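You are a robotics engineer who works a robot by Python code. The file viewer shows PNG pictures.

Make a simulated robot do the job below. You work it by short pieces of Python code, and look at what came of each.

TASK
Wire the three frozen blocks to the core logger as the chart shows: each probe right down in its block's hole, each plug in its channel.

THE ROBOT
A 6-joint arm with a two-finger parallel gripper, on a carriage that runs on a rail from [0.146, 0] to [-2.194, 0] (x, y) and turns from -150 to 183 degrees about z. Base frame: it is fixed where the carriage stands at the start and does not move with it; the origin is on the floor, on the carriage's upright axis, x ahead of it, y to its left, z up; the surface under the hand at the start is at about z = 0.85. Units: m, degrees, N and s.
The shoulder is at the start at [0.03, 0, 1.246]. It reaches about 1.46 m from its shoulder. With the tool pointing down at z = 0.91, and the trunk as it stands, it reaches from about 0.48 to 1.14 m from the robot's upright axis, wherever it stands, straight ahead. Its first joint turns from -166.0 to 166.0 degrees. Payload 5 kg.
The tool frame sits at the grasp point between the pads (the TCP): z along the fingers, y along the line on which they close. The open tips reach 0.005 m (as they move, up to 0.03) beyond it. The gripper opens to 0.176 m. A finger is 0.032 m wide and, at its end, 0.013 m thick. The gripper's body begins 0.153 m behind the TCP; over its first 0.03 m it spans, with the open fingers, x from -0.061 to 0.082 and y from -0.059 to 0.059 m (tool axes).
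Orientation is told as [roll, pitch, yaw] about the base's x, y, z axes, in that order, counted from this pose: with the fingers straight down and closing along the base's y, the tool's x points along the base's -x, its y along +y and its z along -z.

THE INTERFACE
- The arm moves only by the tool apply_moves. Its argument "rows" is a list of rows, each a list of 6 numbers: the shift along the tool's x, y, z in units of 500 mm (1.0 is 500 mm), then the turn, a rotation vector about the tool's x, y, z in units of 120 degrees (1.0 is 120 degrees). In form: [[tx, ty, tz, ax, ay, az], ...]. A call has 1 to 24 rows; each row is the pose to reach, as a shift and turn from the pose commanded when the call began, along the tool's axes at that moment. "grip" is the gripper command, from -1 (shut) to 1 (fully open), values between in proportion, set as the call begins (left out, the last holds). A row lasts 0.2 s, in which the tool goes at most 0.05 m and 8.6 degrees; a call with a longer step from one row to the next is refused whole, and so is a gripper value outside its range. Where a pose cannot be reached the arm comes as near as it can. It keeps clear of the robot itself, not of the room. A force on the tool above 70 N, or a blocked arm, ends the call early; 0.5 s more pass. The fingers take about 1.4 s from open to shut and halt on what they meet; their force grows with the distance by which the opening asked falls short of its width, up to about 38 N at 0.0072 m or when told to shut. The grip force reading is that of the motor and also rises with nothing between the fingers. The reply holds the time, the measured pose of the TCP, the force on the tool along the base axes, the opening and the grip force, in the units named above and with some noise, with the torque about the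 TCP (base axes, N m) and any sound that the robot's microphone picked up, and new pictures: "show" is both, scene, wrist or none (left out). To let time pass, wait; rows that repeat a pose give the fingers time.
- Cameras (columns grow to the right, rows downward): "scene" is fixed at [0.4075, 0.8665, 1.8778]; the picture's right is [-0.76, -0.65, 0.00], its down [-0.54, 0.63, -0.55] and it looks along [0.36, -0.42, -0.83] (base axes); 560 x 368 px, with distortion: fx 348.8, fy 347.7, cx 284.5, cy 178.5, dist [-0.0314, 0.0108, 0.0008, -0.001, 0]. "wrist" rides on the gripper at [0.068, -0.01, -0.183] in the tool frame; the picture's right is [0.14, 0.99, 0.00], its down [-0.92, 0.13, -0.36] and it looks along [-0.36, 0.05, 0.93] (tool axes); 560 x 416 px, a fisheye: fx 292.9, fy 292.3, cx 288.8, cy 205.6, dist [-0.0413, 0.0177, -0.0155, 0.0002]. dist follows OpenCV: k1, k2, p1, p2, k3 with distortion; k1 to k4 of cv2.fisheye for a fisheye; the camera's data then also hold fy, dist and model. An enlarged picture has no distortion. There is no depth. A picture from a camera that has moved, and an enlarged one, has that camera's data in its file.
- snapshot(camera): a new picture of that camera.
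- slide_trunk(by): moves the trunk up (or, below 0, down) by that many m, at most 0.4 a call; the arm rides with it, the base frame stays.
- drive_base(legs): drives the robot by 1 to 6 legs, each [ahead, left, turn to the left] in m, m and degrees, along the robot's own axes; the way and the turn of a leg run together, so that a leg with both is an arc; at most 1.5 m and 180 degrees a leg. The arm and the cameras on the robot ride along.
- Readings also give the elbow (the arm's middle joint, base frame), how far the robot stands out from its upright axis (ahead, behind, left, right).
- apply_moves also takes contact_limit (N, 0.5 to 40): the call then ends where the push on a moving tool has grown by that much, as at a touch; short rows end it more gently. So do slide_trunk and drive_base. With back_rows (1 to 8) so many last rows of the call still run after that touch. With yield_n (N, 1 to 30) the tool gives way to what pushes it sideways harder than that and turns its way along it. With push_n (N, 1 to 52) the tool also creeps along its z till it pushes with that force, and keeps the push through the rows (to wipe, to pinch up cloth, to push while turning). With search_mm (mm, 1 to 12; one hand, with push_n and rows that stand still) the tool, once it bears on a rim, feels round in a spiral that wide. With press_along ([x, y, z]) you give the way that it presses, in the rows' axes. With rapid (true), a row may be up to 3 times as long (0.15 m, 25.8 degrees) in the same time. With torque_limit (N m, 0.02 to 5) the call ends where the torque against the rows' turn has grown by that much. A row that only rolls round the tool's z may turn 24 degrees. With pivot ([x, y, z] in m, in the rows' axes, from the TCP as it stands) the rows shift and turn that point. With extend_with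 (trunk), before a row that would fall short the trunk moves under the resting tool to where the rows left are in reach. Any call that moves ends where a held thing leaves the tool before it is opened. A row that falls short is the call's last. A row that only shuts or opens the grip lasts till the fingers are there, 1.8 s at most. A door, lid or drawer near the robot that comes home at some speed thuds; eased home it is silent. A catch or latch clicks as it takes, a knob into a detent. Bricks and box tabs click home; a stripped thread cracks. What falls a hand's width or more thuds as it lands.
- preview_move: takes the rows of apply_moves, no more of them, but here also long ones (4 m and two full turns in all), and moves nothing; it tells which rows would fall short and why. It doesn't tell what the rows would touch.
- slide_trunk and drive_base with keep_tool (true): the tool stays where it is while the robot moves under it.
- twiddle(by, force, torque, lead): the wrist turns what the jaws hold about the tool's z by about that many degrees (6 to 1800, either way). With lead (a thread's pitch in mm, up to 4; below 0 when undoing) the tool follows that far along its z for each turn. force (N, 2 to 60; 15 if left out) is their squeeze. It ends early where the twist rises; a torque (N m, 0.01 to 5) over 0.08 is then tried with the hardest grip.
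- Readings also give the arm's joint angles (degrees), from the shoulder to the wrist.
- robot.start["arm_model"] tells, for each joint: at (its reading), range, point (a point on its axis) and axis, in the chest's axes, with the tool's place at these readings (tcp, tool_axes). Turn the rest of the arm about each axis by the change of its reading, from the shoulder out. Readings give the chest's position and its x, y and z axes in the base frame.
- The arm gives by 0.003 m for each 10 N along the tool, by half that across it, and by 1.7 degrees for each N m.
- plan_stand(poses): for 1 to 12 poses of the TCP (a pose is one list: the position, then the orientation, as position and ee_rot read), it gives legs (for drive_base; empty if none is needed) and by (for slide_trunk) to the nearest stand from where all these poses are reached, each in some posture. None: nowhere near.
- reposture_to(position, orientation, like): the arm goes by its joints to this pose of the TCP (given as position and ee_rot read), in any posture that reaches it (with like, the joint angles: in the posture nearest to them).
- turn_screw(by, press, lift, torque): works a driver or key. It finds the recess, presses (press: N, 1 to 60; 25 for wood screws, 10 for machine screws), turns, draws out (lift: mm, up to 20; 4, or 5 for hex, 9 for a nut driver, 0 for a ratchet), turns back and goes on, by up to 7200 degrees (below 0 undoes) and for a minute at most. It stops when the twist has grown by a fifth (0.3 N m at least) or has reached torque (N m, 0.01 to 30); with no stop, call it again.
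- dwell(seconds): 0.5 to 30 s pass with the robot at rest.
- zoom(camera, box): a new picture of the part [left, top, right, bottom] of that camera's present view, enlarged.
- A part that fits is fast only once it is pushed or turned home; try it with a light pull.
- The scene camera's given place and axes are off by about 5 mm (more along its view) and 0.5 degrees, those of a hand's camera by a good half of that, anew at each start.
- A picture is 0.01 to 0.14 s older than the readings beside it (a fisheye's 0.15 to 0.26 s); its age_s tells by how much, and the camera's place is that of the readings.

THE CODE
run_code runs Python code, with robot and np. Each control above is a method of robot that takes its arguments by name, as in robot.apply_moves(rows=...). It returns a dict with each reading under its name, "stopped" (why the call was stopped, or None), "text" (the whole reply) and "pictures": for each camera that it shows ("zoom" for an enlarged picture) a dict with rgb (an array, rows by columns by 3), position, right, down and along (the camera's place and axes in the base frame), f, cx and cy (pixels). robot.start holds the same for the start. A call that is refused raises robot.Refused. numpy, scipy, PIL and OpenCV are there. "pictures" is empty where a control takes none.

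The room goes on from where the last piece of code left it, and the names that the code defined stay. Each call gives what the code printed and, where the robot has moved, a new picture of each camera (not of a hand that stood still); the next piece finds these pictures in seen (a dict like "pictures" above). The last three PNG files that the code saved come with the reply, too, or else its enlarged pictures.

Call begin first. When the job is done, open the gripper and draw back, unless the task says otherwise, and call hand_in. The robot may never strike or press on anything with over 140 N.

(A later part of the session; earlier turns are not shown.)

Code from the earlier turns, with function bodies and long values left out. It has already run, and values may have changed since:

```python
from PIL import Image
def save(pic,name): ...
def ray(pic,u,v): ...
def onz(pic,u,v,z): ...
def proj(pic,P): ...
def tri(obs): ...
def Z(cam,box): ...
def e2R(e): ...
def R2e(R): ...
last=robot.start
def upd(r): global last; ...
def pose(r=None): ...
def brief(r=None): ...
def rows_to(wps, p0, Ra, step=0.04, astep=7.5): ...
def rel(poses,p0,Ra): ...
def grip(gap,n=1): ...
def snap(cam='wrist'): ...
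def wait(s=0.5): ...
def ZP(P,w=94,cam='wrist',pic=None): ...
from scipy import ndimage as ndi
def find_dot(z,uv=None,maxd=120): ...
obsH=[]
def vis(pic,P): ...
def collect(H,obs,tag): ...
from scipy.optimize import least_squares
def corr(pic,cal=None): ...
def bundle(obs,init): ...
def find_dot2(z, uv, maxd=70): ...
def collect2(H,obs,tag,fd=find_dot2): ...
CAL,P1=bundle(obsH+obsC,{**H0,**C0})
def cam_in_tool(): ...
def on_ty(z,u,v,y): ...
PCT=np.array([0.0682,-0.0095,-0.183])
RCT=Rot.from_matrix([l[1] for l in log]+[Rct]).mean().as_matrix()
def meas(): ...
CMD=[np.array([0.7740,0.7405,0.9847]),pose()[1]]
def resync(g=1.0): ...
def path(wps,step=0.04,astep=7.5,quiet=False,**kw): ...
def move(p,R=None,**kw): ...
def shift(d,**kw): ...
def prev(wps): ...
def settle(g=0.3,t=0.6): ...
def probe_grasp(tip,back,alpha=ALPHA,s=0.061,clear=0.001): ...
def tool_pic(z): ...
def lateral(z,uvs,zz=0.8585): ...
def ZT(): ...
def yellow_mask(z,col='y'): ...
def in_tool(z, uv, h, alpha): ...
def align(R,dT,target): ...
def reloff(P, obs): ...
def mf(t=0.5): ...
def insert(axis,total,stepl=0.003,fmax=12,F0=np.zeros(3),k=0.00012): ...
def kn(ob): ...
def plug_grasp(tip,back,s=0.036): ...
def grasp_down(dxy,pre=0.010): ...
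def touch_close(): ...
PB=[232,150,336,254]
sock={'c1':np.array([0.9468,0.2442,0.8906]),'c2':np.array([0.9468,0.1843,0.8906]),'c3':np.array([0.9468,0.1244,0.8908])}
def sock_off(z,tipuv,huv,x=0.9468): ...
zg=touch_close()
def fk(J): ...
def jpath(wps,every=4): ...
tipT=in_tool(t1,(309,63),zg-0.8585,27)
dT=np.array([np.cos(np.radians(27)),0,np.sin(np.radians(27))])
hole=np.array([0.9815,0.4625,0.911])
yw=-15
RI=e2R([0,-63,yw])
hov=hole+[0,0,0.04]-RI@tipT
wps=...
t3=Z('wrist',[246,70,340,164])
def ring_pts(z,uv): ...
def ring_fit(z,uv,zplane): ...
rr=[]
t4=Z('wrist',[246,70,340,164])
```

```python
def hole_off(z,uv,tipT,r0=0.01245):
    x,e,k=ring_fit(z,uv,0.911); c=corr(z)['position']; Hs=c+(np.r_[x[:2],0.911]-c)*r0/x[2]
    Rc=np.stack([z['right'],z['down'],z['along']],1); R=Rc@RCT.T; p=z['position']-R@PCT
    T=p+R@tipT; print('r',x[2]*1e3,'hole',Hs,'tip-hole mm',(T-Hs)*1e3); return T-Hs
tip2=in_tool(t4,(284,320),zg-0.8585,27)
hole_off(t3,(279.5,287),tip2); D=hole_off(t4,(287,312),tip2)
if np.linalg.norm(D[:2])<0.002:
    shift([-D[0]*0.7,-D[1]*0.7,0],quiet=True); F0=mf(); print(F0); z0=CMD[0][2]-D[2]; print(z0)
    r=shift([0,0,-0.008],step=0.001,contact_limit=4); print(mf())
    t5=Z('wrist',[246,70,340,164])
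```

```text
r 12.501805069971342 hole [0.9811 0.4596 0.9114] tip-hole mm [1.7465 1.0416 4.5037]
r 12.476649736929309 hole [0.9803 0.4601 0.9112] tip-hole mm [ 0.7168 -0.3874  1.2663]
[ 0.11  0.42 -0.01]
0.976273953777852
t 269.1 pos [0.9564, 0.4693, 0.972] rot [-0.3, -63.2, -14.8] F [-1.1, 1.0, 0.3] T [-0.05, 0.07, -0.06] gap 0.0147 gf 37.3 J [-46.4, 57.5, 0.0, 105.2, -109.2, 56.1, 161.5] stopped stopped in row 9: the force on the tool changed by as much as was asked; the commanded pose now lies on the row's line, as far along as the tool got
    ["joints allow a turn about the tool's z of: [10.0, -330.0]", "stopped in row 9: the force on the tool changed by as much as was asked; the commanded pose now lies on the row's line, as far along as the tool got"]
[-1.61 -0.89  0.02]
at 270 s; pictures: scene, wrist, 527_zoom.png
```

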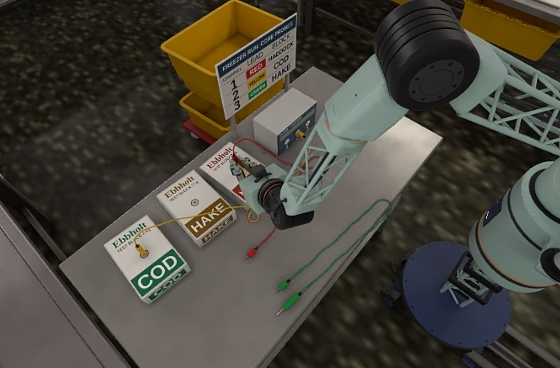

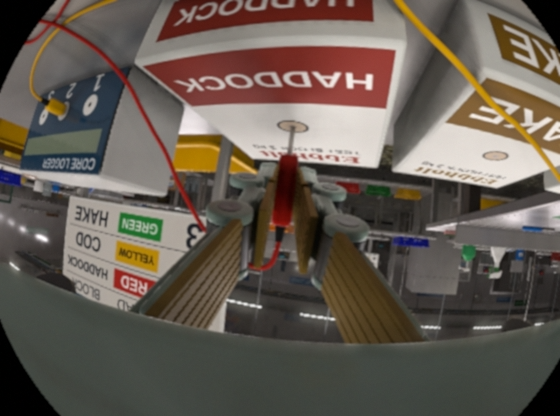

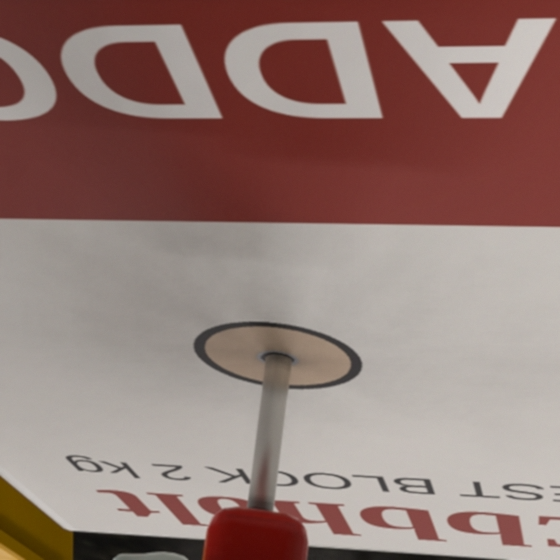

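```python
insert([0,0,-1],0.024,F0=np.array([0,0.2,-0.1]),k=0.00015)
if np.linalg.norm(last['contact_force'])<12:
    insert([0,0,-1],0.012,stepl=0.0015,fmax=15,F0=np.array([0,0.2,-0.1]))
t4=Z('wrist',[246,90,340,184])
```

```text
0.003 cmd [0.9566 0.4684 0.9685] meas [0.9567, 0.4678, 0.9673] F [-2.35  0.14 -0.23] T [0.02, 0.11, -0.01] gap 0.0147 []
0.006 cmd [0.9563 0.4685 0.9655] meas [0.9564, 0.4675, 0.9662] F [-0.51 -0.84  1.78] T [-0.01, -0.02, 0.0] gap 0.0147 []
0.009 cmd [0.9562 0.4683 0.9625] meas [0.9561, 0.4684, 0.9629] F [-1.41  0.22  1.86] T [0.06, 0.06, 0.0] gap 0.0147 []
0.012 cmd [0.956  0.4684 0.9595] meas [0.9566, 0.4678, 0.96] F [-0.34  0.08  1.88] T [0.03, -0.01, -0.04] gap 0.0147 []
0.015 cmd [0.9559 0.4684 0.9565] meas [0.956, 0.4686, 0.9576] F [-0.51 -1.04  5.03] T [-0.03, -0.18, 0.07] gap 0.0147 []
0.018 cmd [0.9559 0.4682 0.9535] meas [0.9556, 0.4696, 0.9553] F [ 0.09 -0.04  8.53] T [-0.09, -0.18, -0.06] gap 0.0147 []
0.021 cmd [0.9559 0.4682 0.9505] meas [0.9559, 0.4682, 0.9511] F [-0.73  1.51  6.44] T [0.08, -0.13, 0.02] gap 0.0147 []
0.024 cmd [0.9558 0.4684 0.9475] meas [0.9557, 0.4695, 0.9494] F [-0.9  -0.22  6.63] T [-0.09, -0.15, 0.04] gap 0.0147 []
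0.0015 cmd [0.9556 0.4683 0.946 ] meas [0.9559, 0.4691, 0.9467] F [ 0.25 -0.52  6.12] T [-0.05, -0.18, 0.0] gap 0.0147 ['heard: snap']
0.003 cmd [0.9556 0.4682 0.9445] meas [0.9559, 0.4679, 0.9475] F [ 0.44 -0.86  7.98] T [-0.04, -0.2, 0.02] gap 0.0147 []
0.0045 cmd [0.9557 0.4681 0.943 ] meas [0.9559, 0.4679, 0.9475] F [ 0.73 -1.05  9.45] T [-0.06, -0.21, -0.02] gap 0.0147 []
0.006 cmd [0.9558 0.468  0.9415] meas [0.9557, 0.4679, 0.9474] F [ 0.64 -1.22 14.53] T [-0.11, -0.26, 0.01] gap 0.0147 []
0.0075 cmd [0.9559 0.4679 0.94  ] meas [0.9557, 0.468, 0.9474] F [-1.29 -1.53 16.99] T [-0.11, -0.26, -0.07] gap 0.0147 []
at 289 s; pictures: scene, wrist, 557_zoom.png
```

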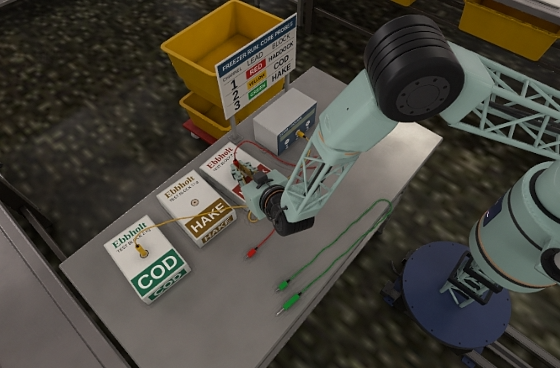

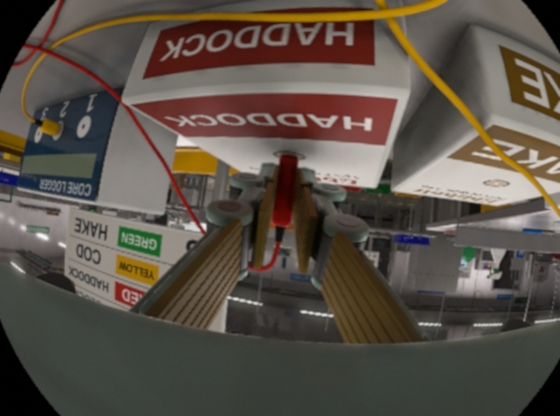

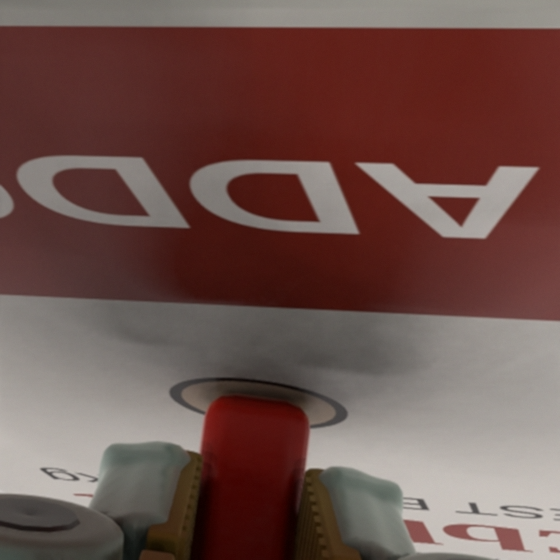

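```python
shift([0,0,0.0065],step=0.002,quiet=True); print(mf())
grip(0.036); wait(0.5)
shift(-0.05*CMD[1][:,2],step=0.01); settle(0.7)
t4=Z('wrist',[226,70,366,210])
shift(-0.04*CMD[1][:,2]+[0,0,0.07],step=0.02)
wps=[(np.array([0.82,0.54,1.10]),e2R([0,-25,-35])),(np.array([0.76,0.60,1.08]),e2R([0,0,-10])),(np.array([0.75,0.62,1.0]),e2R([0,0,90]))]
Js=jpath(wps)
if np.abs(Js[:,6]).max()<170:
    path(wps,step=0.03,astep=6); settle(0.6); s2=Z('scene',[110,100,400,330]); rp=ZP([0.75,0.63,0.858],w=110)
```

```text
[1.14 0.28 1.08]
t 293.3 pos [0.9145, 0.4802, 0.9671] rot [0.2, -63.6, -15.0] F [-0.7, 0.1, 0.8] T [0.01, 0.01, 0.0] gap 0.0354 gf 0.1 J [-49.4, 57.3, 0.0, 108.0, -108.0, 58.0, 164.4] stopped None
    ["joints allow a turn about the tool's z of: [0.0, -330.0]"]
settle err mm [ 1.4 -0.3 -1.9] deg [ 0.06 -0.39  0.02]
t 295.5 pos [0.8794, 0.4881, 1.0543] rot [0.1, -63.4, -15.1] F [-0.5, 0.9, -0.4] T [-0.05, -0.11, -0.01] gap 0.0354 gf 0.1 J [-51.9, 49.4, 0.0, 111.6, -102.7, 57.4, 159.2] stopped None
    ["joints allow a turn about the tool's z of: [10.0, -330.0]"]
min [-52.  41.   0.  89. -98.  43. -44.] max [-44.  48.   0. 110.   0.  54. 155.] maxstep 6.8 end [-46.  48.   0.  90.  -0.  43. -44.]
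t 302.5 pos [0.7499, 0.6177, 1.0013] rot [0.1, 0.2, 90.5] F [0.5, -0.2, -0.3] T [-0.01, 0.0, 0.0] gap 0.0354 gf 0.0 J [-45.9, 47.9, 0.0, 89.4, 0.0, 43.1, -44.6] stopped None
    ["joints allow a turn about the tool's z of: [210.0, -120.0]"]
settle err mm [ 0.2 -2.1  0.9] deg [-0.29  0.17  0.27]
at 303 s; pictures: scene, wrist, 567_zoom.png, 574_zoom.png, 576_zoom.png
```

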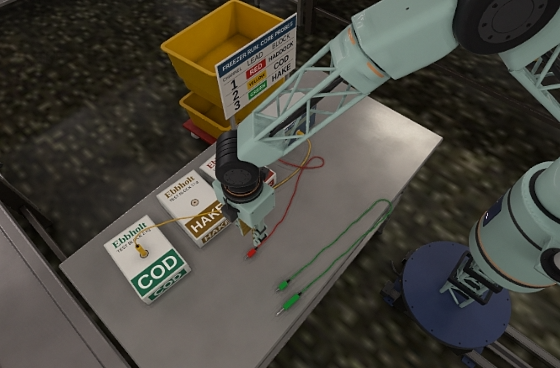

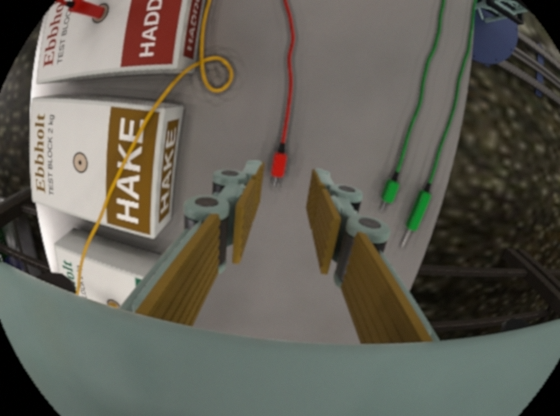

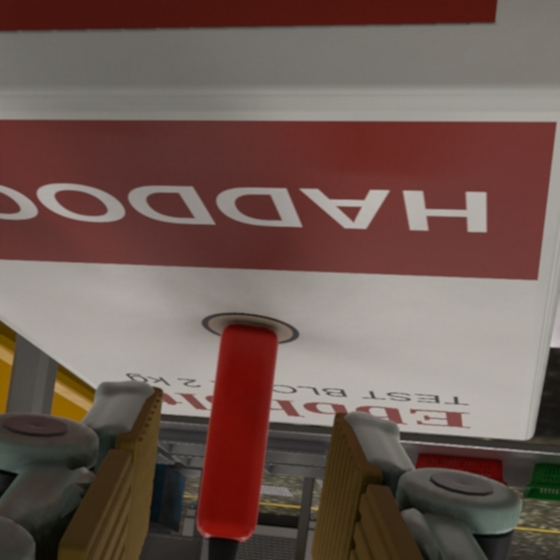

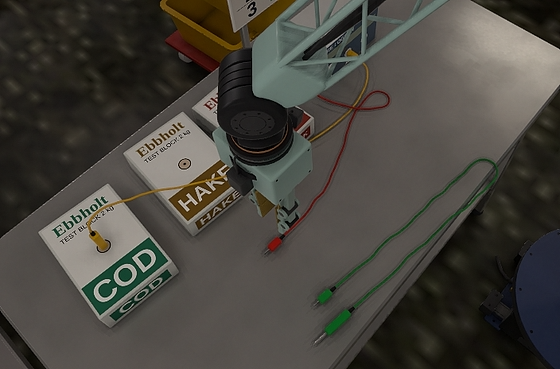

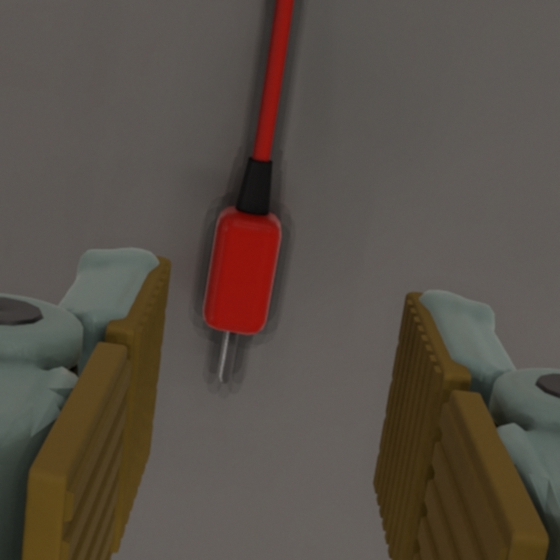

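```python
q=corr(rp)
ptip=onz(q,222,382,0.8575); pback=onz(q,261,160,0.8575); print(ptip,pback,np.linalg.norm(ptip-pback))
G,RG,dP,hd=plug_grasp(ptip,pback); print(G,hd)
grip(0.027); path([(G+[0,0,0.05],RG),(G+[0,0,0.022],RG)],step=0.02); settle(0.5)
yp3=Z('wrist',PB)
```

```text
[0.7578 0.657  0.8575] [0.756  0.6039 0.8575] 0.053110689101349556
[0.7566 0.621  0.8775] 88.10032529251097
t 305.5 pos [0.7554, 0.6245, 0.9003] rot [0.1, 0.2, 88.5] F [-0.2, -0.2, 0.6] T [-0.04, 0.03, -0.01] gap 0.0268 gf 0.1 J [-45.8, 54.7, 0.0, 88.9, 0.0, 36.6, -42.7] stopped None
    ["joints allow a turn about the tool's z of: [210.0, -130.0]"]
settle err mm [-0.1  2.8  1.2] deg [-0.26 -0.08  0.46]
at 306 s; pictures: scene, wrist, 583_zoom.png
```

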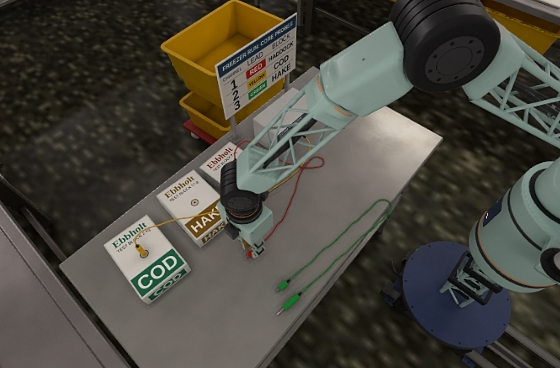

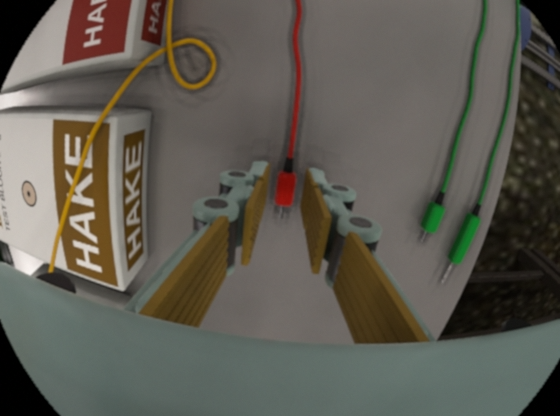

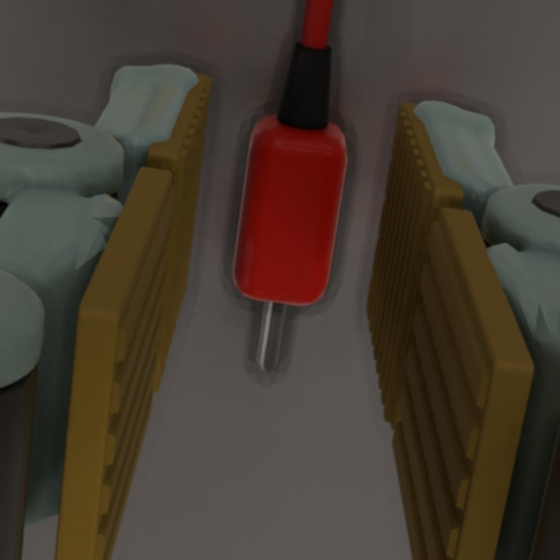

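```python
o=lateral(yp3,[(266,370),(315,46)],zz=0.8575)
shift(CMD[1][:,1]*(o[:,1].mean()+0.0006)+CMD[1][:,0]*(o[0,0]+0.0365)+[0,0,-0.012],quiet=True,step=0.01); wait(0.5)
zg=touch_close(); print(zg)
g0=Z('wrist',PB)
shift([0,0,0.008],step=0.002); shift([0,0,0.04],step=0.008); wait(0.6)
g1=Z('wrist',PB)
Image.fromarray(np.hstack([g0['rgb'],g1['rgb']])).save('a.png')
if last['finger_gap']>0.012:
    path([(np.array([0.74,0.55,1.04]),e2R([0,0,60])),(np.array([0.76,0.36,1.08]),e2R([0,0,10])),(np.array([0.82,0.25,1.04]),e2R([0,0,0]))],step=0.015,astep=5); print(mf())
    s2=Z('scene',[200,90,400,240]); save(s2,'b.png')
```

```text
[array([-0.0348,  0.0002,  0.0435]), array([0.0183, 0.0003, 0.0438])]
t 309.9 pos [0.7543, 0.6205, 0.8792] rot [0.0, 0.0, 88.5] F [0.0, -0.1, 0.3] T [0.01, 0.01, -0.02] gap 0.0268 gf 0.0 J [-45.7, 55.9, 0.0, 89.4, 0.0, 34.7, -42.8] stopped stopped in row 9: the force on the tool changed by as much as was asked; the commanded pose now lies on the row's line, as far along as the tool got
    ["joints allow a turn about the tool's z of: [210.0, -130.0]", "stopped in row 9: the force on the tool changed by as much as was asked; the commanded pose now lies on the row's line, as far along as the tool got"]
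t 311.9 pos [0.7543, 0.6206, 0.8792] rot [0.0, 0.1, 88.2] F [-0.3, -0.4, 0.1] T [-0.01, 0.01, 0.02] gap 0.0149 gf 37.6 J [-45.7, 55.9, 0.0, 89.4, -0.1, 34.7, -42.4] stopped None
    ['mean force: [-0.04, 0.08, -0.02]']
0.8794103031909262
t 313.2 pos [0.7543, 0.6204, 0.8864] rot [0.0, 0.0, 88.2] F [0.9, -0.2, 1.0] T [0.0, -0.01, 0.01] gap 0.0149 gf 37.7 J [-45.7, 55.4, 0.0, 89.5, -0.1, 35.1, -42.4] stopped None
    ["joints allow a turn about the tool's z of: [210.0, -130.0]"]
t 314.7 pos [0.7538, 0.6206, 0.9269] rot [0.0, 0.0, 88.2] F [-0.4, 0.5, 0.5] T [0.0, -0.05, 0.0] gap 0.0149 gf 37.2 J [-45.8, 52.7, 0.0, 89.6, -0.1, 37.7, -42.4] stopped None
    ["joints allow a turn about the tool's z of: [210.0, -130.0]"]
t 322.6 pos [0.8185, 0.2486, 1.0377] rot [0.2, -0.3, -0.4] F [-0.4, -1.0, -0.6] T [0.02, 0.01, -0.02] gap 0.0154 gf 38.0 J [-20.3, 36.3, 0.0, 111.0, 0.2, 32.4, 20.5] stopped None
    ["joints allow a turn about the tool's z of: [150.0, -190.0]"]
[-0.23 -0.19 -0.22]
at 323 s; pictures: scene, wrist, a.png, b.png
```

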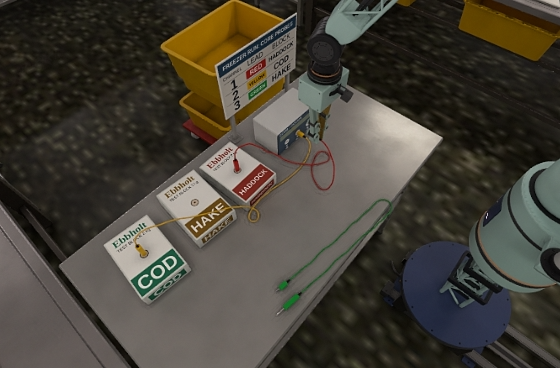

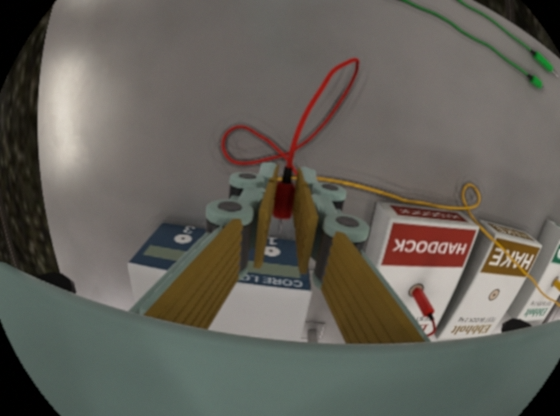

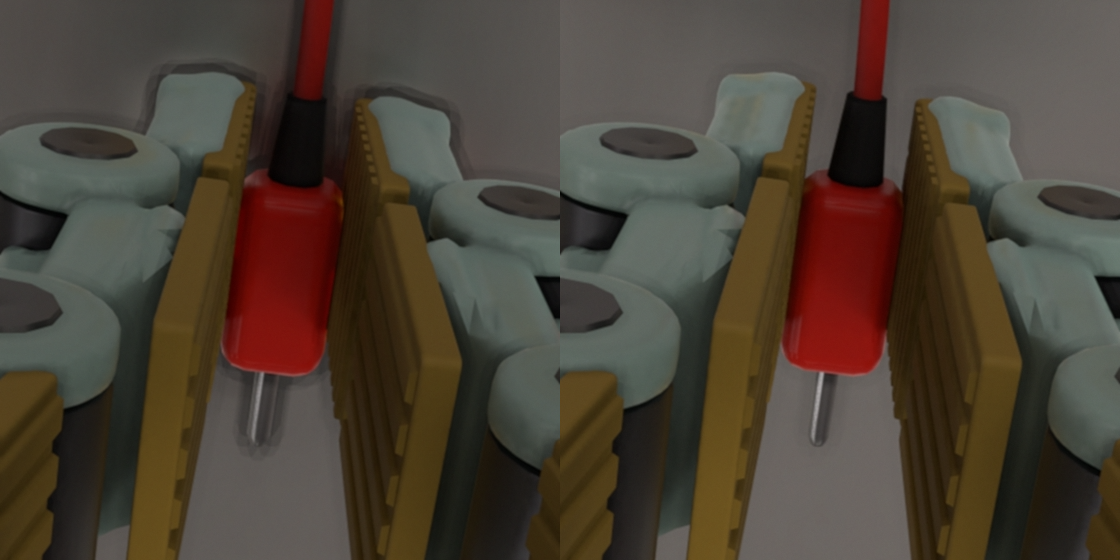

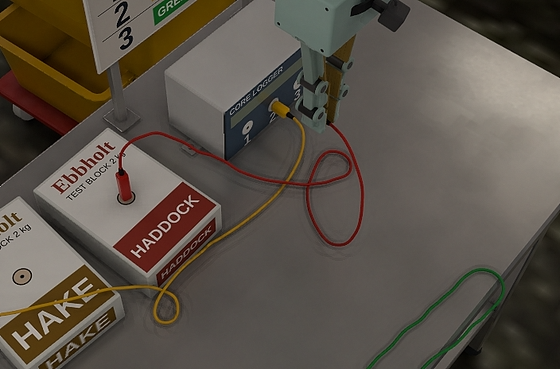

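```python
tipT=onz(tool_pic(g1),257,446,0.0228); backT=onz(tool_pic(g1),307,98,0.0228)
dT=tipT-backT; print(tipT,backT,np.linalg.norm(dT)); dT/=np.linalg.norm(dT); print(dT)
RI=align(e2R([0,0,0]),dT,np.array([1.,0,0])); print(R2e(RI))
hole=sock['c1']+[0,0.0005,0.0004]
r=path([(hole+[-0.03,0,0.06]-RI@tipT,RI)],step=0.015); settle(0.4)
r=path([(hole+[-0.02,0,0.0]-RI@tipT,RI)],step=0.005,contact_limit=3); settle(0.4)
g2=Z('wrist',[232,180,326,274]); s1=ZP(hole+[-0.03,0.02,0],w=80,cam='scene')
r=path([(hole+[-0.005,0,0.0]-RI@tipT,RI)],step=0.003,contact_limit=3); settle(0.3,t=1)
g3=Z('wrist',[232,180,326,274])
```

```text
[-0.0381 -0.0003  0.0228] [ 0.0154 -0.0006  0.0228] 0.05346011526785487
[-1.      0.0052  0.    ]
[ 0.      0.     -0.2982]
t 324.8 pos [0.8769, 0.2446, 0.972] rot [0.3, 0.1, -0.5] F [-0.7, -0.4, -0.6] T [0.02, -0.06, -0.01] gap 0.0154 gf 37.9 J [-18.4, 44.1, 0.0, 104.4, 0.8, 31.4, 18.1] stopped None
    ["joints allow a turn about the tool's z of: [150.0, -190.0]"]
settle err mm [-1.7 -1.3 -2.6] deg [0.28 0.25 0.05]
t 328.2 pos [0.888, 0.2443, 0.9113] rot [0.3, 0.3, -0.4] F [-0.4, -0.4, 0.1] T [0.02, 0.1, 0.0] gap 0.0154 gf 37.6 J [-18.2, 48.9, 0.0, 103.2, 0.8, 27.9, 17.8] stopped None
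    ["joints allow a turn about the tool's z of: [150.0, -190.0]"]
settle err mm [-0.8 -1.2 -1.7] deg [ 0.3   0.2  -0.09]
t 330.5 pos [0.9046, 0.2458, 0.9124] rot [0.0, -0.3, -0.9] F [0.4, -0.2, -0.8] T [0.0, 0.06, 0.02] gap 0.015 gf 37.4 J [-18.0, 49.5, 0.0, 101.2, -0.1, 29.1, 19.0] stopped None
    ["joints allow a turn about the tool's z of: [150.0, -190.0]"]
settle err mm [-0.  -0.  -1.1] deg [-0.07 -0.1  -0.62]
at 332 s; pictures: scene, wrist, 612_zoom.png, 614_zoom.png, 619_zoom.png
```

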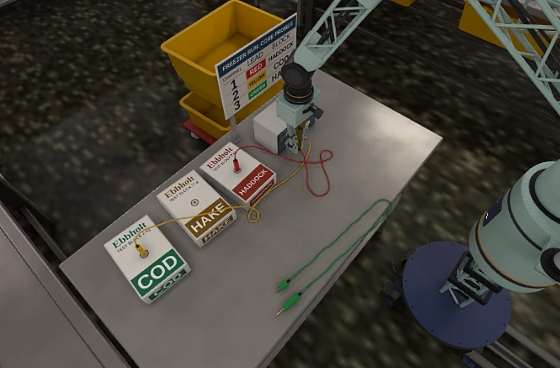

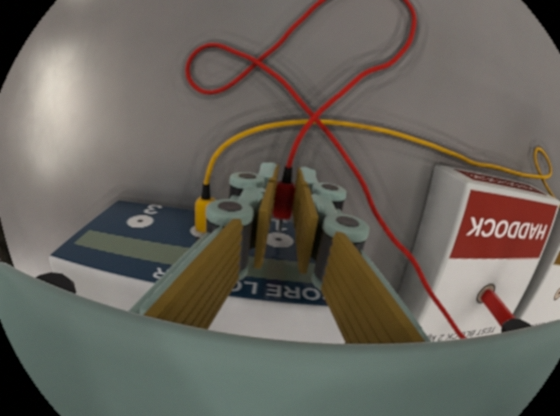

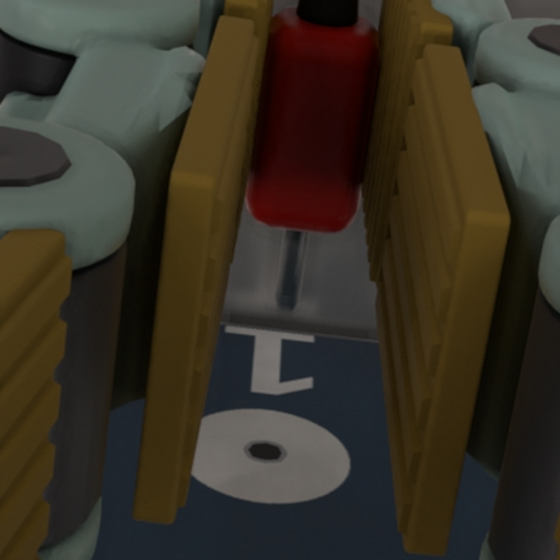

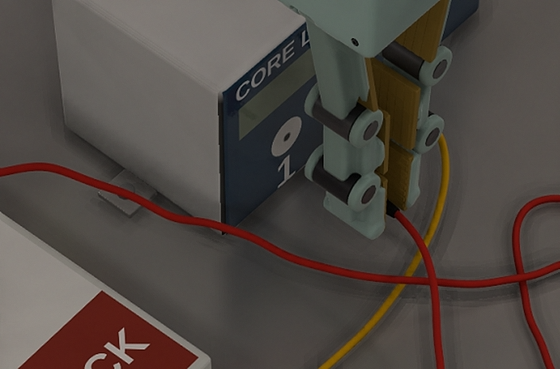

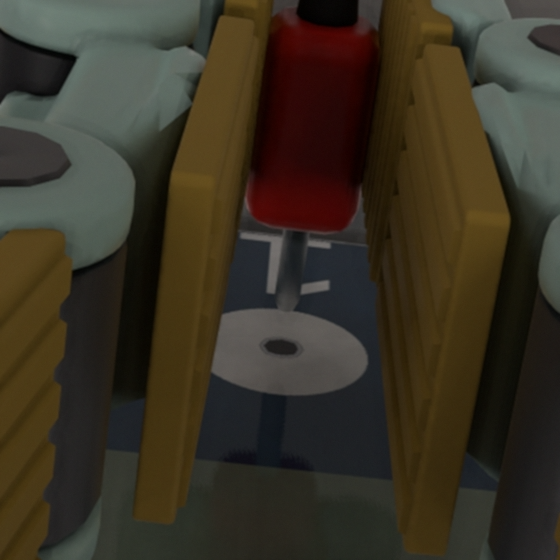

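```python
D,Hs,T=sock_off(g3,(286,310),(281,347)); print(meas()[0],CMD[0])
shift([0,0,0.0012],quiet=True); F0=mf(); print(F0,meas()[0])
r=shift([0.0075,0,0],step=0.0007,contact_limit=3); print(mf())
g3=Z('wrist',[232,180,326,274])
```

```text
socket [0.9468 0.2436 0.8898] tip [0.9412 0.2436 0.8897] tip-socket mm [-5.6292  0.0234 -0.1152]
[0.9037 0.2452 0.9127] [0.9037 0.2452 0.9135]
[-0.39 -0.16 -0.31] [0.9031 0.2452 0.914 ]
t 335.0 pos [0.9104, 0.2458, 0.9136] rot [0.0, -0.2, -0.9] F [-0.3, 0.0, -1.3] T [-0.05, 0.03, -0.01] gap 0.015 gf 37.5 J [-17.9, 49.8, 0.0, 100.2, -0.1, 29.9, 18.8] stopped None
    ["joints allow a turn about the tool's z of: [150.0, -190.0]"]
[-0.57  0.8   0.07]
at 335 s; pictures: scene, wrist, 627_zoom.png
```

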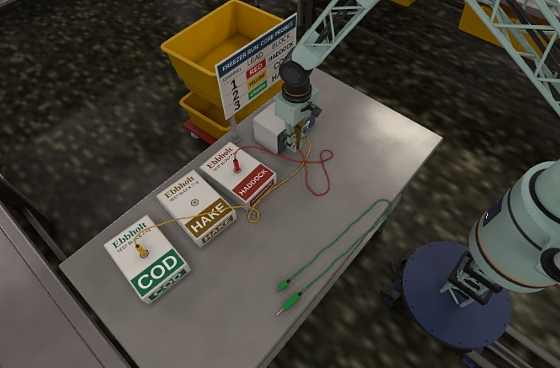

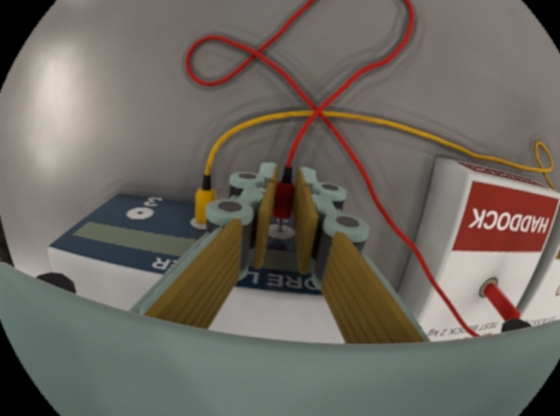

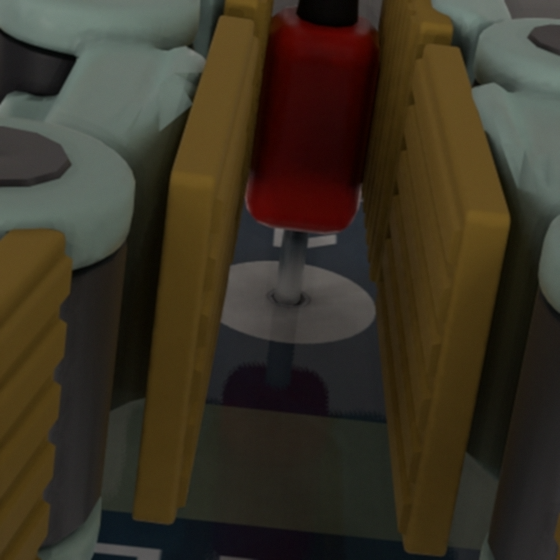

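```python
insert([1,0,0],0.021,stepl=0.0015,fmax=16,F0=np.array([0,0,-0.2]))
g3=Z('wrist',[232,170,326,264])
```

```text
0.0015 cmd [0.9127 0.2454 0.9146] meas [0.9124, 0.2455, 0.9131] F [-0.77  1.74 -0.95] T [0.03, 0.07, 0.04] gap 0.015 []
0.003 cmd [0.9142 0.2456 0.9145] meas [0.9129, 0.2459, 0.9134] F [-3.27  0.66  0.17] T [-0.01, 0.03, 0.0] gap 0.015 []
0.0045 cmd [0.9157 0.2457 0.9145] meas [0.9136, 0.2449, 0.9146] F [-4.15 -1.24 -1.7 ] T [-0.03, 0.15, -0.06] gap 0.015 []
0.006 cmd [0.9172 0.2455 0.9143] meas [0.9156, 0.2469, 0.9118] F [-2.58 -1.73 -0.21] T [-0.05, 0.08, -0.11] gap 0.015 []
0.0075 cmd [0.9187 0.2453 0.9143] meas [0.9167, 0.2455, 0.914] F [-4.64  0.73  0.39] T [0.03, 0.08, 0.01] gap 0.015 []
0.009 cmd [0.9202 0.2454 0.9144] meas [0.9171, 0.2456, 0.9141] F [-4.85 -0.62 -1.08] T [-0.02, 0.11, -0.05] gap 0.015 []
0.0105 cmd [0.9217 0.2453 0.9142] meas [0.9191, 0.246, 0.9128] F [-7.52 -0.58 -0.91] T [0.0, 0.21, -0.04] gap 0.015 []
0.012 cmd [0.9232 0.2452 0.9141] meas [0.918, 0.246, 0.9141] F [-10.4    1.41   1.61] T [0.02, 0.18, 0.03] gap 0.015 []
0.0135 cmd [0.9247 0.2454 0.9143] meas [0.9198, 0.2465, 0.9136] F [-8.77  0.3  -0.36] T [0.03, 0.19, -0.02] gap 0.015 []
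0.015 cmd [0.9262 0.2454 0.9143] meas [0.9212, 0.2455, 0.9131] F [-9.13  1.12 -1.09] T [0.02, 0.22, 0.05] gap 0.015 ['heard: snap']
0.0165 cmd [0.9277 0.2456 0.9141] meas [0.9227, 0.2456, 0.9144] F [-12.52   1.02  -0.9 ] T [0.03, 0.28, 0.08] gap 0.015 []
0.018 cmd [0.9292 0.2457 0.914 ] meas [0.9227, 0.2457, 0.9144] F [-15.19   0.04   1.76] T [-0.01, 0.23, 0.04] gap 0.015 []
0.0195 cmd [0.9307 0.2457 0.9142] meas [0.9228, 0.2457, 0.9145] F [-18.69  -0.16   0.35] T [-0.04, 0.3, 0.06] gap 0.015 []
at 351 s; pictures: scene, wrist, 656_zoom.png
```

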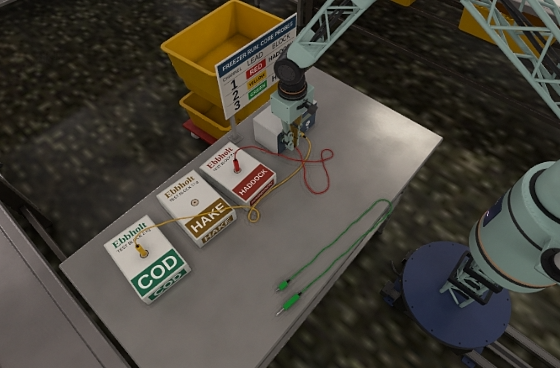

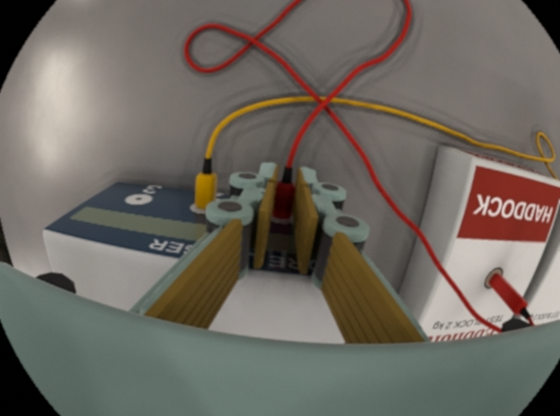

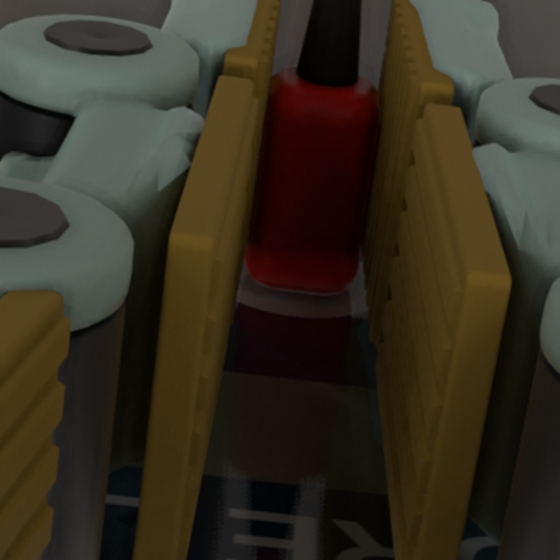

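```python
shift([-0.0075,0,0],step=0.002,quiet=True); print(mf())
grip(0.032); wait(0.5)
shift([-0.004,0,0.04],step=0.008); shift([-0.04,0,0.04],step=0.02,quiet=True); settle(0.7)
s1=ZP(hole+[-0.02,-0.03,0],w=70,cam='scene')
wps=[(np.array([0.74,0.35,1.10]),e2R([0,0,-30])),(np.array([0.59,0.64,0.98]),e2R([0,0,-90]))]
Js=jpath(wps); grip(0.10); path(wps); settle(0.6)
r1=ZP([0.58,0.66,0.858],w=140)
```

```text
[ 0.73  0.53 -3.35]
t 355.8 pos [0.9179, 0.2446, 0.9549] rot [0.0, -0.1, -0.8] F [-0.4, 0.8, 0.4] T [-0.02, 0.05, 0.02] gap 0.0316 gf 0.0 J [-17.7, 47.3, 0.0, 98.9, -0.1, 33.6, 18.5] stopped None
    ["joints allow a turn about the tool's z of: [150.0, -190.0]"]
settle err mm [-1.4 -0.3 -0.8] deg [-0.13  0.07 -0.32]
min [-55.  31.   0. 103.  -0.  33.  23.] max [-20.  44.   0. 113.   0.  37. 145.] maxstep 4.8 end [-55.  44.   0. 103.  -0.  33. 145.]
t 361.9 pos [0.5892, 0.6402, 0.9818] rot [0.5, -0.6, -90.0] F [0.3, 0.1, 0.4] T [0.05, -0.02, 0.0] gap 0.0999 gf 0.0 J [-55.8, 43.9, 0.0, 102.7, -1.4, 33.6, 147.1] stopped None
    ["joints allow a turn about the tool's z of: [20.0, -310.0]"]
settle err mm [ 0.5 -0.1  1.7] deg [ 0.17 -0.29  0.12]
at 362 s; pictures: scene, wrist, 668_zoom.png, 675_zoom.png
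```

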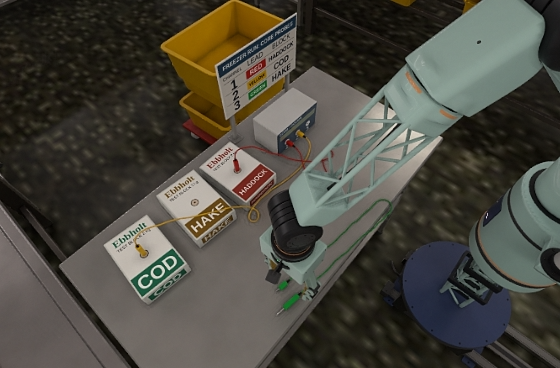

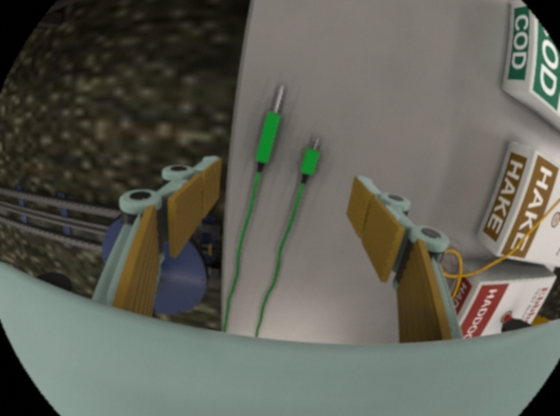

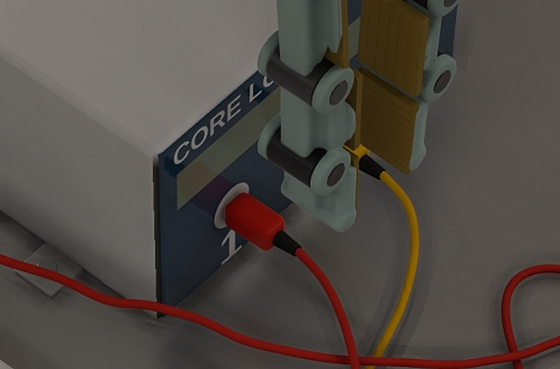

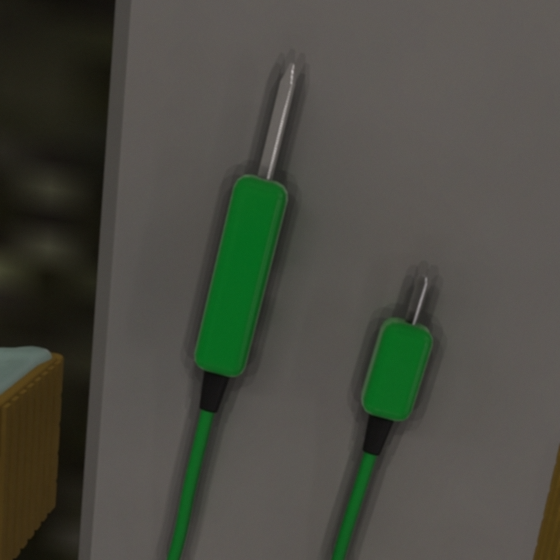

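```python
q=corr(r1)
gtip=onz(q,295,64,0.8585); gback=onz(q,207,410,0.8585); print(gtip,gback,np.linalg.norm(gtip-gback), 'edge',onz(q,113,290,0.85))
G,RG,dR=probe_grasp(gtip,gback,alpha=27,s=0.066,clear=0.0); print(G,R2e(RG),dR)
n=np.array([dR[1],-dR[0],0])
for uv in [(426,275),(381,325),(362,410),(370,453)]:
    P=onz(q,*uv,0.8585); print(P,'lat',(P-gtip)@n,'along',(P-gtip)@dR)
Js=jpath([(G+[0,0,0.06],RG),(G,RG)]); print(Js.round())
r=prev([(G+[0,0,0.06],RG),(G,RG)])
```

```text
[0.5769 0.7171 0.8585] [0.5645 0.622  0.8585] 0.09596650344644742 edge [0.5335 0.6509 0.85  ]
[0.5686 0.6537 0.8811] [  0.      27.     -97.4673] [0.13   0.9915 0.    ]
[0.6205 0.6691 0.8585] lat 0.049473894980576756 along -0.04195924370609792
[0.6104 0.6536 0.8585] lat 0.041487384821827254 along -0.05864834545500669
[0.6091 0.6284 0.8585] lat 0.04342866205763145 along -0.083767305470627
[0.6136 0.6159 0.8585] lat 0.0494737088461968 along -0.0956329519765094
min [-55.  43.   0. 106.   4.  10.  14.] max [-52.  49.   0. 122. 136.  27. 142.] maxstep 33.1 end [-52.  49.   0. 121. 136.  20.  14.]
[[-55.  43.   0. 106.   4.  27. 142.]
 [-54.  43.   0. 109.  11.  22. 137.]
 [-54.  43.   0. 112.  21.  17. 127.]
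 [-53.  43.   0. 114.  39.  12. 110.]
 [-53.  43.   0. 117.  70.  10.  79.]
 [-52.  43.   0. 119. 103.  12.  47.]
 [-52.  44.   0. 122. 124.  16.  27.]
 [-52.  45.   0. 122. 127.  17.  23.]
 [-52.  47.   0. 122. 131.  18.  20.]
 [-52.  48.   0. 121. 133.  19.  17.]
 [-52.  49.   0. 121. 136.  20.  14.]]
every row is in reach
at 362 s; pictures: scene, wrist
```

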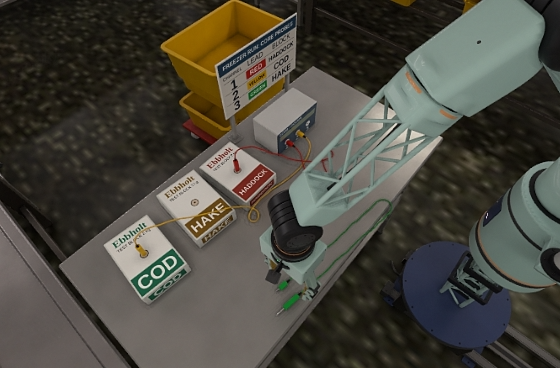

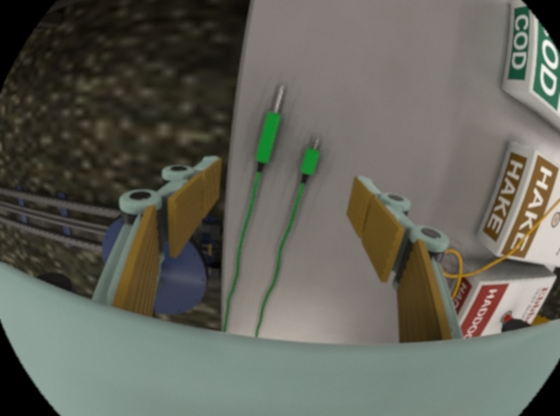

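```python
grip(0.025); path([(G+[0,0,0.07],RG)],step=0.02,astep=2); path([(G+[0,0,0.022],RG)],step=0.012); settle(0.5)
r2=ZP(gtip-0.045*dR,w=150)
```

```text
t 366.7 pos [0.5677, 0.6539, 0.9496] rot [0.1, 27.0, -97.6] F [-0.1, -1.0, 0.1] T [0.02, 0.02, 0.02] gap 0.0243 gf 0.0 J [-51.7, 43.2, 0.0, 121.8, 122.0, 15.8, 29.0] stopped None
    ["joints allow a turn about the tool's z of: [140.0, -200.0]"]
t 368.1 pos [0.5677, 0.655, 0.9024] rot [0.0, 27.0, -97.5] F [0.3, -0.2, 0.3] T [0.07, -0.06, 0.0] gap 0.0243 gf 0.0 J [-51.6, 47.5, 0.0, 121.4, 131.8, 18.3, 18.6] stopped None
    ["joints allow a turn about the tool's z of: [150.0, -190.0]"]
settle err mm [ 0.3  1.  -0.1] deg [ 0.15 -0.01  0.04]
at 369 s; pictures: scene, wrist, 686_zoom.png
```

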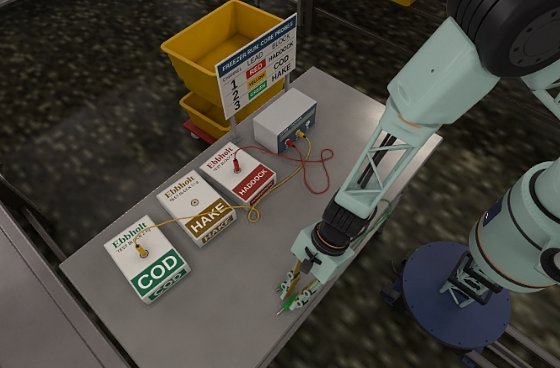

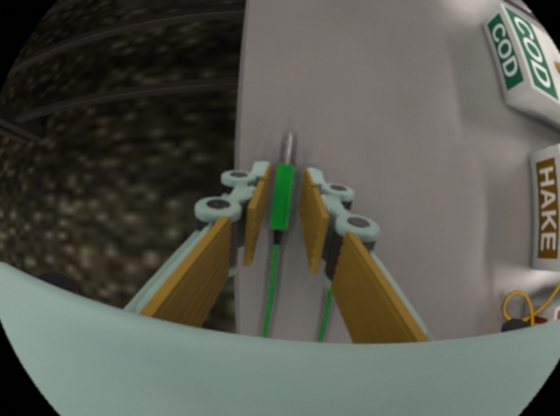

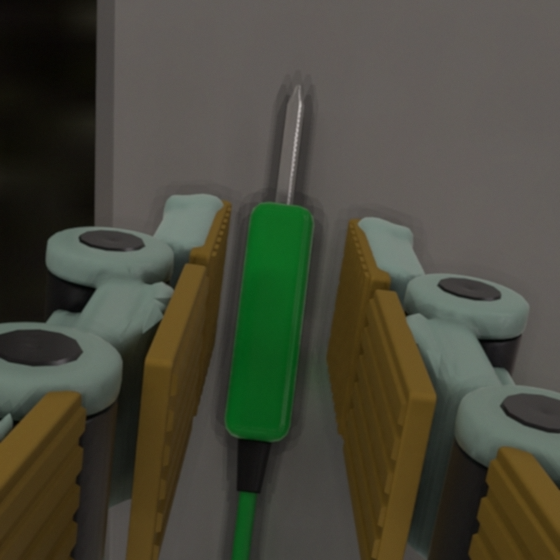

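```python
o=lateral(r2,[(300,84),(249,490)])
shift(CMD[1][:,1]*(o[:,1].mean()+0.0006)+[0,0,-0.012],quiet=True,step=0.01)
zg=touch_close(); print(zg)
t0=ZT()
if zg<0.8842:
    shift([0,0,0.008],step=0.001); 
    if last['finger_gap']>0.012: shift([0,0,0.06],step=0.006); wait(1)
t1=ZT()
Image.fromarray(np.hstack([t0['rgb'],t1['rgb']])).save('a.png')
```

```text
[array([ 0.0359, -0.0011,  0.0693]), array([-0.0493, -0.0008,  0.0256])]
t 371.5 pos [0.5669, 0.6536, 0.8821] rot [0.1, 27.0, -97.6] F [-0.1, 0.7, 0.9] T [-0.02, 0.01, -0.03] gap 0.0243 gf 0.1 J [-51.6, 49.2, 0.0, 121.3, 135.6, 19.5, 14.7] stopped stopped in row 8: the force on the tool changed by as much as was asked; the commanded pose now lies on the row's line, as far along as the tool got
    ["joints allow a turn about the tool's z of: [160.0, -180.0]", "stopped in row 8: the force on the tool changed by as much as was asked; the commanded pose now lies on the row's line, as far along as the tool got"]
t 373.6 pos [0.5659, 0.653, 0.8832] rot [0.1, 27.0, -97.6] F [-0.4, -0.1, 0.2] T [-0.03, -0.04, 0.0] gap 0.0147 gf 37.4 J [-51.7, 49.2, 0.0, 121.4, 135.8, 19.5, 14.5] stopped None
    ['mean force: [0.12, 0.01, -0.14]']
0.8825871098513799
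t 375.8 pos [0.5668, 0.6537, 0.8907] rot [0.1, 27.0, -97.6] F [-0.4, -0.3, 0.4] T [-0.01, 0.02, -0.01] gap 0.0147 gf 37.1 J [-51.7, 48.5, 0.0, 121.4, 134.5, 19.0, 16.0] stopped None
    ["joints allow a turn about the tool's z of: [160.0, -190.0]"]
t 378.0 pos [0.5658, 0.653, 0.9495] rot [0.0, 26.9, -97.7] F [0.5, 0.8, -0.3] T [-0.05, -0.01, 0.01] gap 0.0147 gf 37.0 J [-51.6, 43.1, 0.0, 121.9, 122.0, 15.9, 29.0] stopped None
    ["joints allow a turn about the tool's z of: [140.0, -200.0]"]
at 379 s; pictures: scene, wrist, a.png
```

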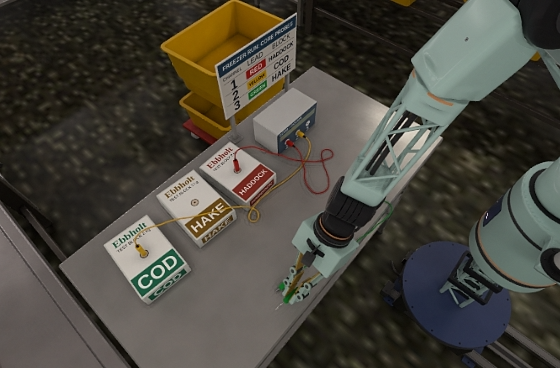

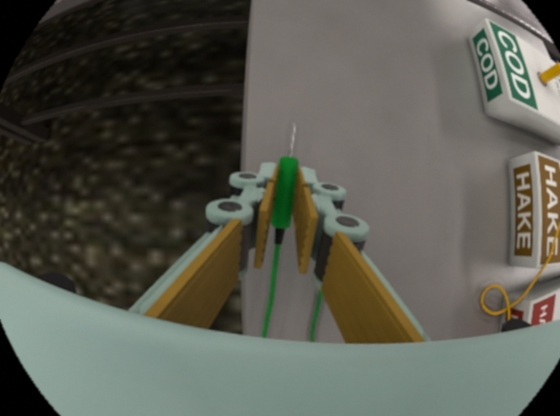

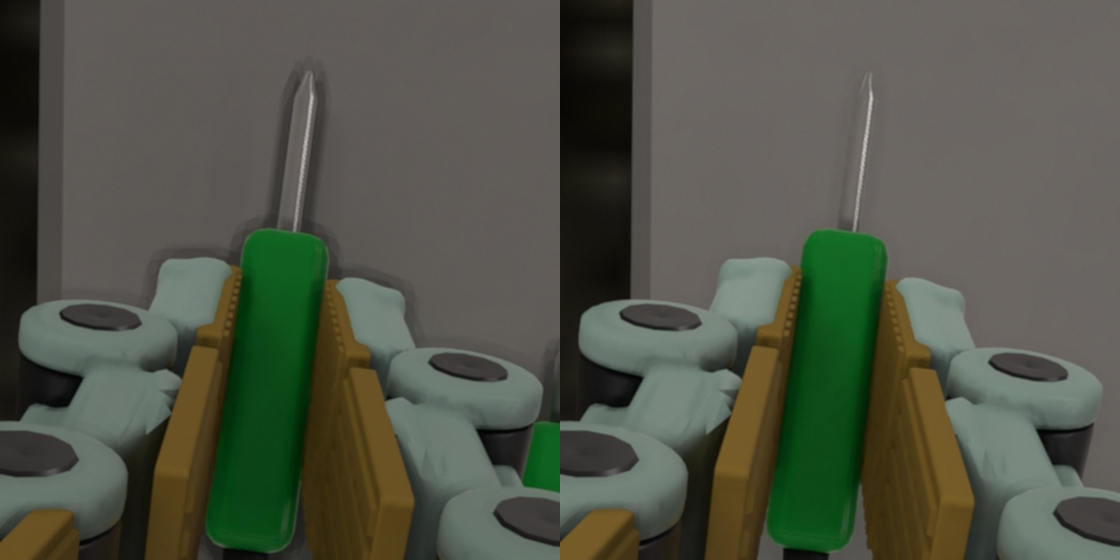

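```python
tipT=in_tool(t1,(308,71),zg-0.8585,27); dT=np.array([np.cos(np.radians(27)),0,np.sin(np.radians(27))]); print(tipT, in_tool(t1,(246,556),zg-0.8585,27))
hole=np.array([0.9917,0.6392,0.911])
yw=5
RI=e2R([0,-63,yw]); hov=hole+[0,0,0.05]-RI@tipT
wps=[(np.array([0.62,0.65,1.03]),e2R([0,10,-95])),(np.array([0.74,0.64,1.08]),e2R([0,-12,-65])),(np.array([0.87,0.64,1.08]),e2R([0,-38,-28])),(hov,RI)]
Js=jpath(wps+[(hov-[0,0,0.08],RI)])
if np.abs(Js[:,6]).max()<168:
    for i,w_ in enumerate(wps):
        r=path([w_],step=0.015,astep=2 if i==0 else 4)
        if r['stopped']: break
    settle(0.6)
    t3=ZT(); s2=Z('scene',[110,100,400,330])
```

```text
[ 0.0458 -0.0007  0.0504] [-0.0296 -0.0006  0.0119]
min [ -54.   40.    0.   79. -124.   12.   55.] max [-49.  61.   0. 119.  96.  58. 160.] maxstep 34.8 end [ -49.   61.    0.   97. -124.   49.  160.]
t 381.4 pos [0.6202, 0.6507, 1.0309] rot [0.0, 10.0, -95.0] F [0.5, 0.0, -0.3] T [-0.01, 0.0, 0.02] gap 0.0147 gf 37.7 J [-51.8, 39.5, 0.0, 105.5, 12.1, 27.1, 136.5] stopped None
    ["joints allow a turn about the tool's z of: [30.0, -310.0]"]
t 383.9 pos [0.7391, 0.6403, 1.0796] rot [0.0, -11.9, -65.3] F [0.3, 0.0, -0.9] T [0.01, -0.04, 0.0] gap 0.0147 gf 37.9 J [-51.4, 46.4, 0.0, 81.9, -12.7, 57.8, 123.9] stopped None
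    ["joints allow a turn about the tool's z of: [40.0, -290.0]"]
t 386.8 pos [0.8691, 0.64, 1.0824] rot [0.2, -38.2, -28.2] F [-0.4, 1.3, -1.5] T [0.03, -0.07, 0.04] gap 0.0152 gf 38.2 J [-53.8, 50.5, 0.0, 81.3, -49.4, 53.7, 114.1] stopped None
    ["joints allow a turn about the tool's z of: [50.0, -280.0]"]
t 389.5 pos [0.9674, 0.6399, 1.0261] rot [-0.1, -63.3, 5.0] F [0.6, -0.6, 0.7] T [0.0, -0.01, -0.04] gap 0.0148 gf 37.6 J [-49.6, 55.3, 0.0, 98.7, -120.6, 46.9, 154.8] stopped None
    ["joints allow a turn about the tool's z of: [10.0, -320.0]"]
settle err mm [0.3 1.1 1.4] deg [-0.15 -0.06 -0.36]
at 390 s; pictures: scene, wrist, 709_zoom.png, 710_zoom.png
```

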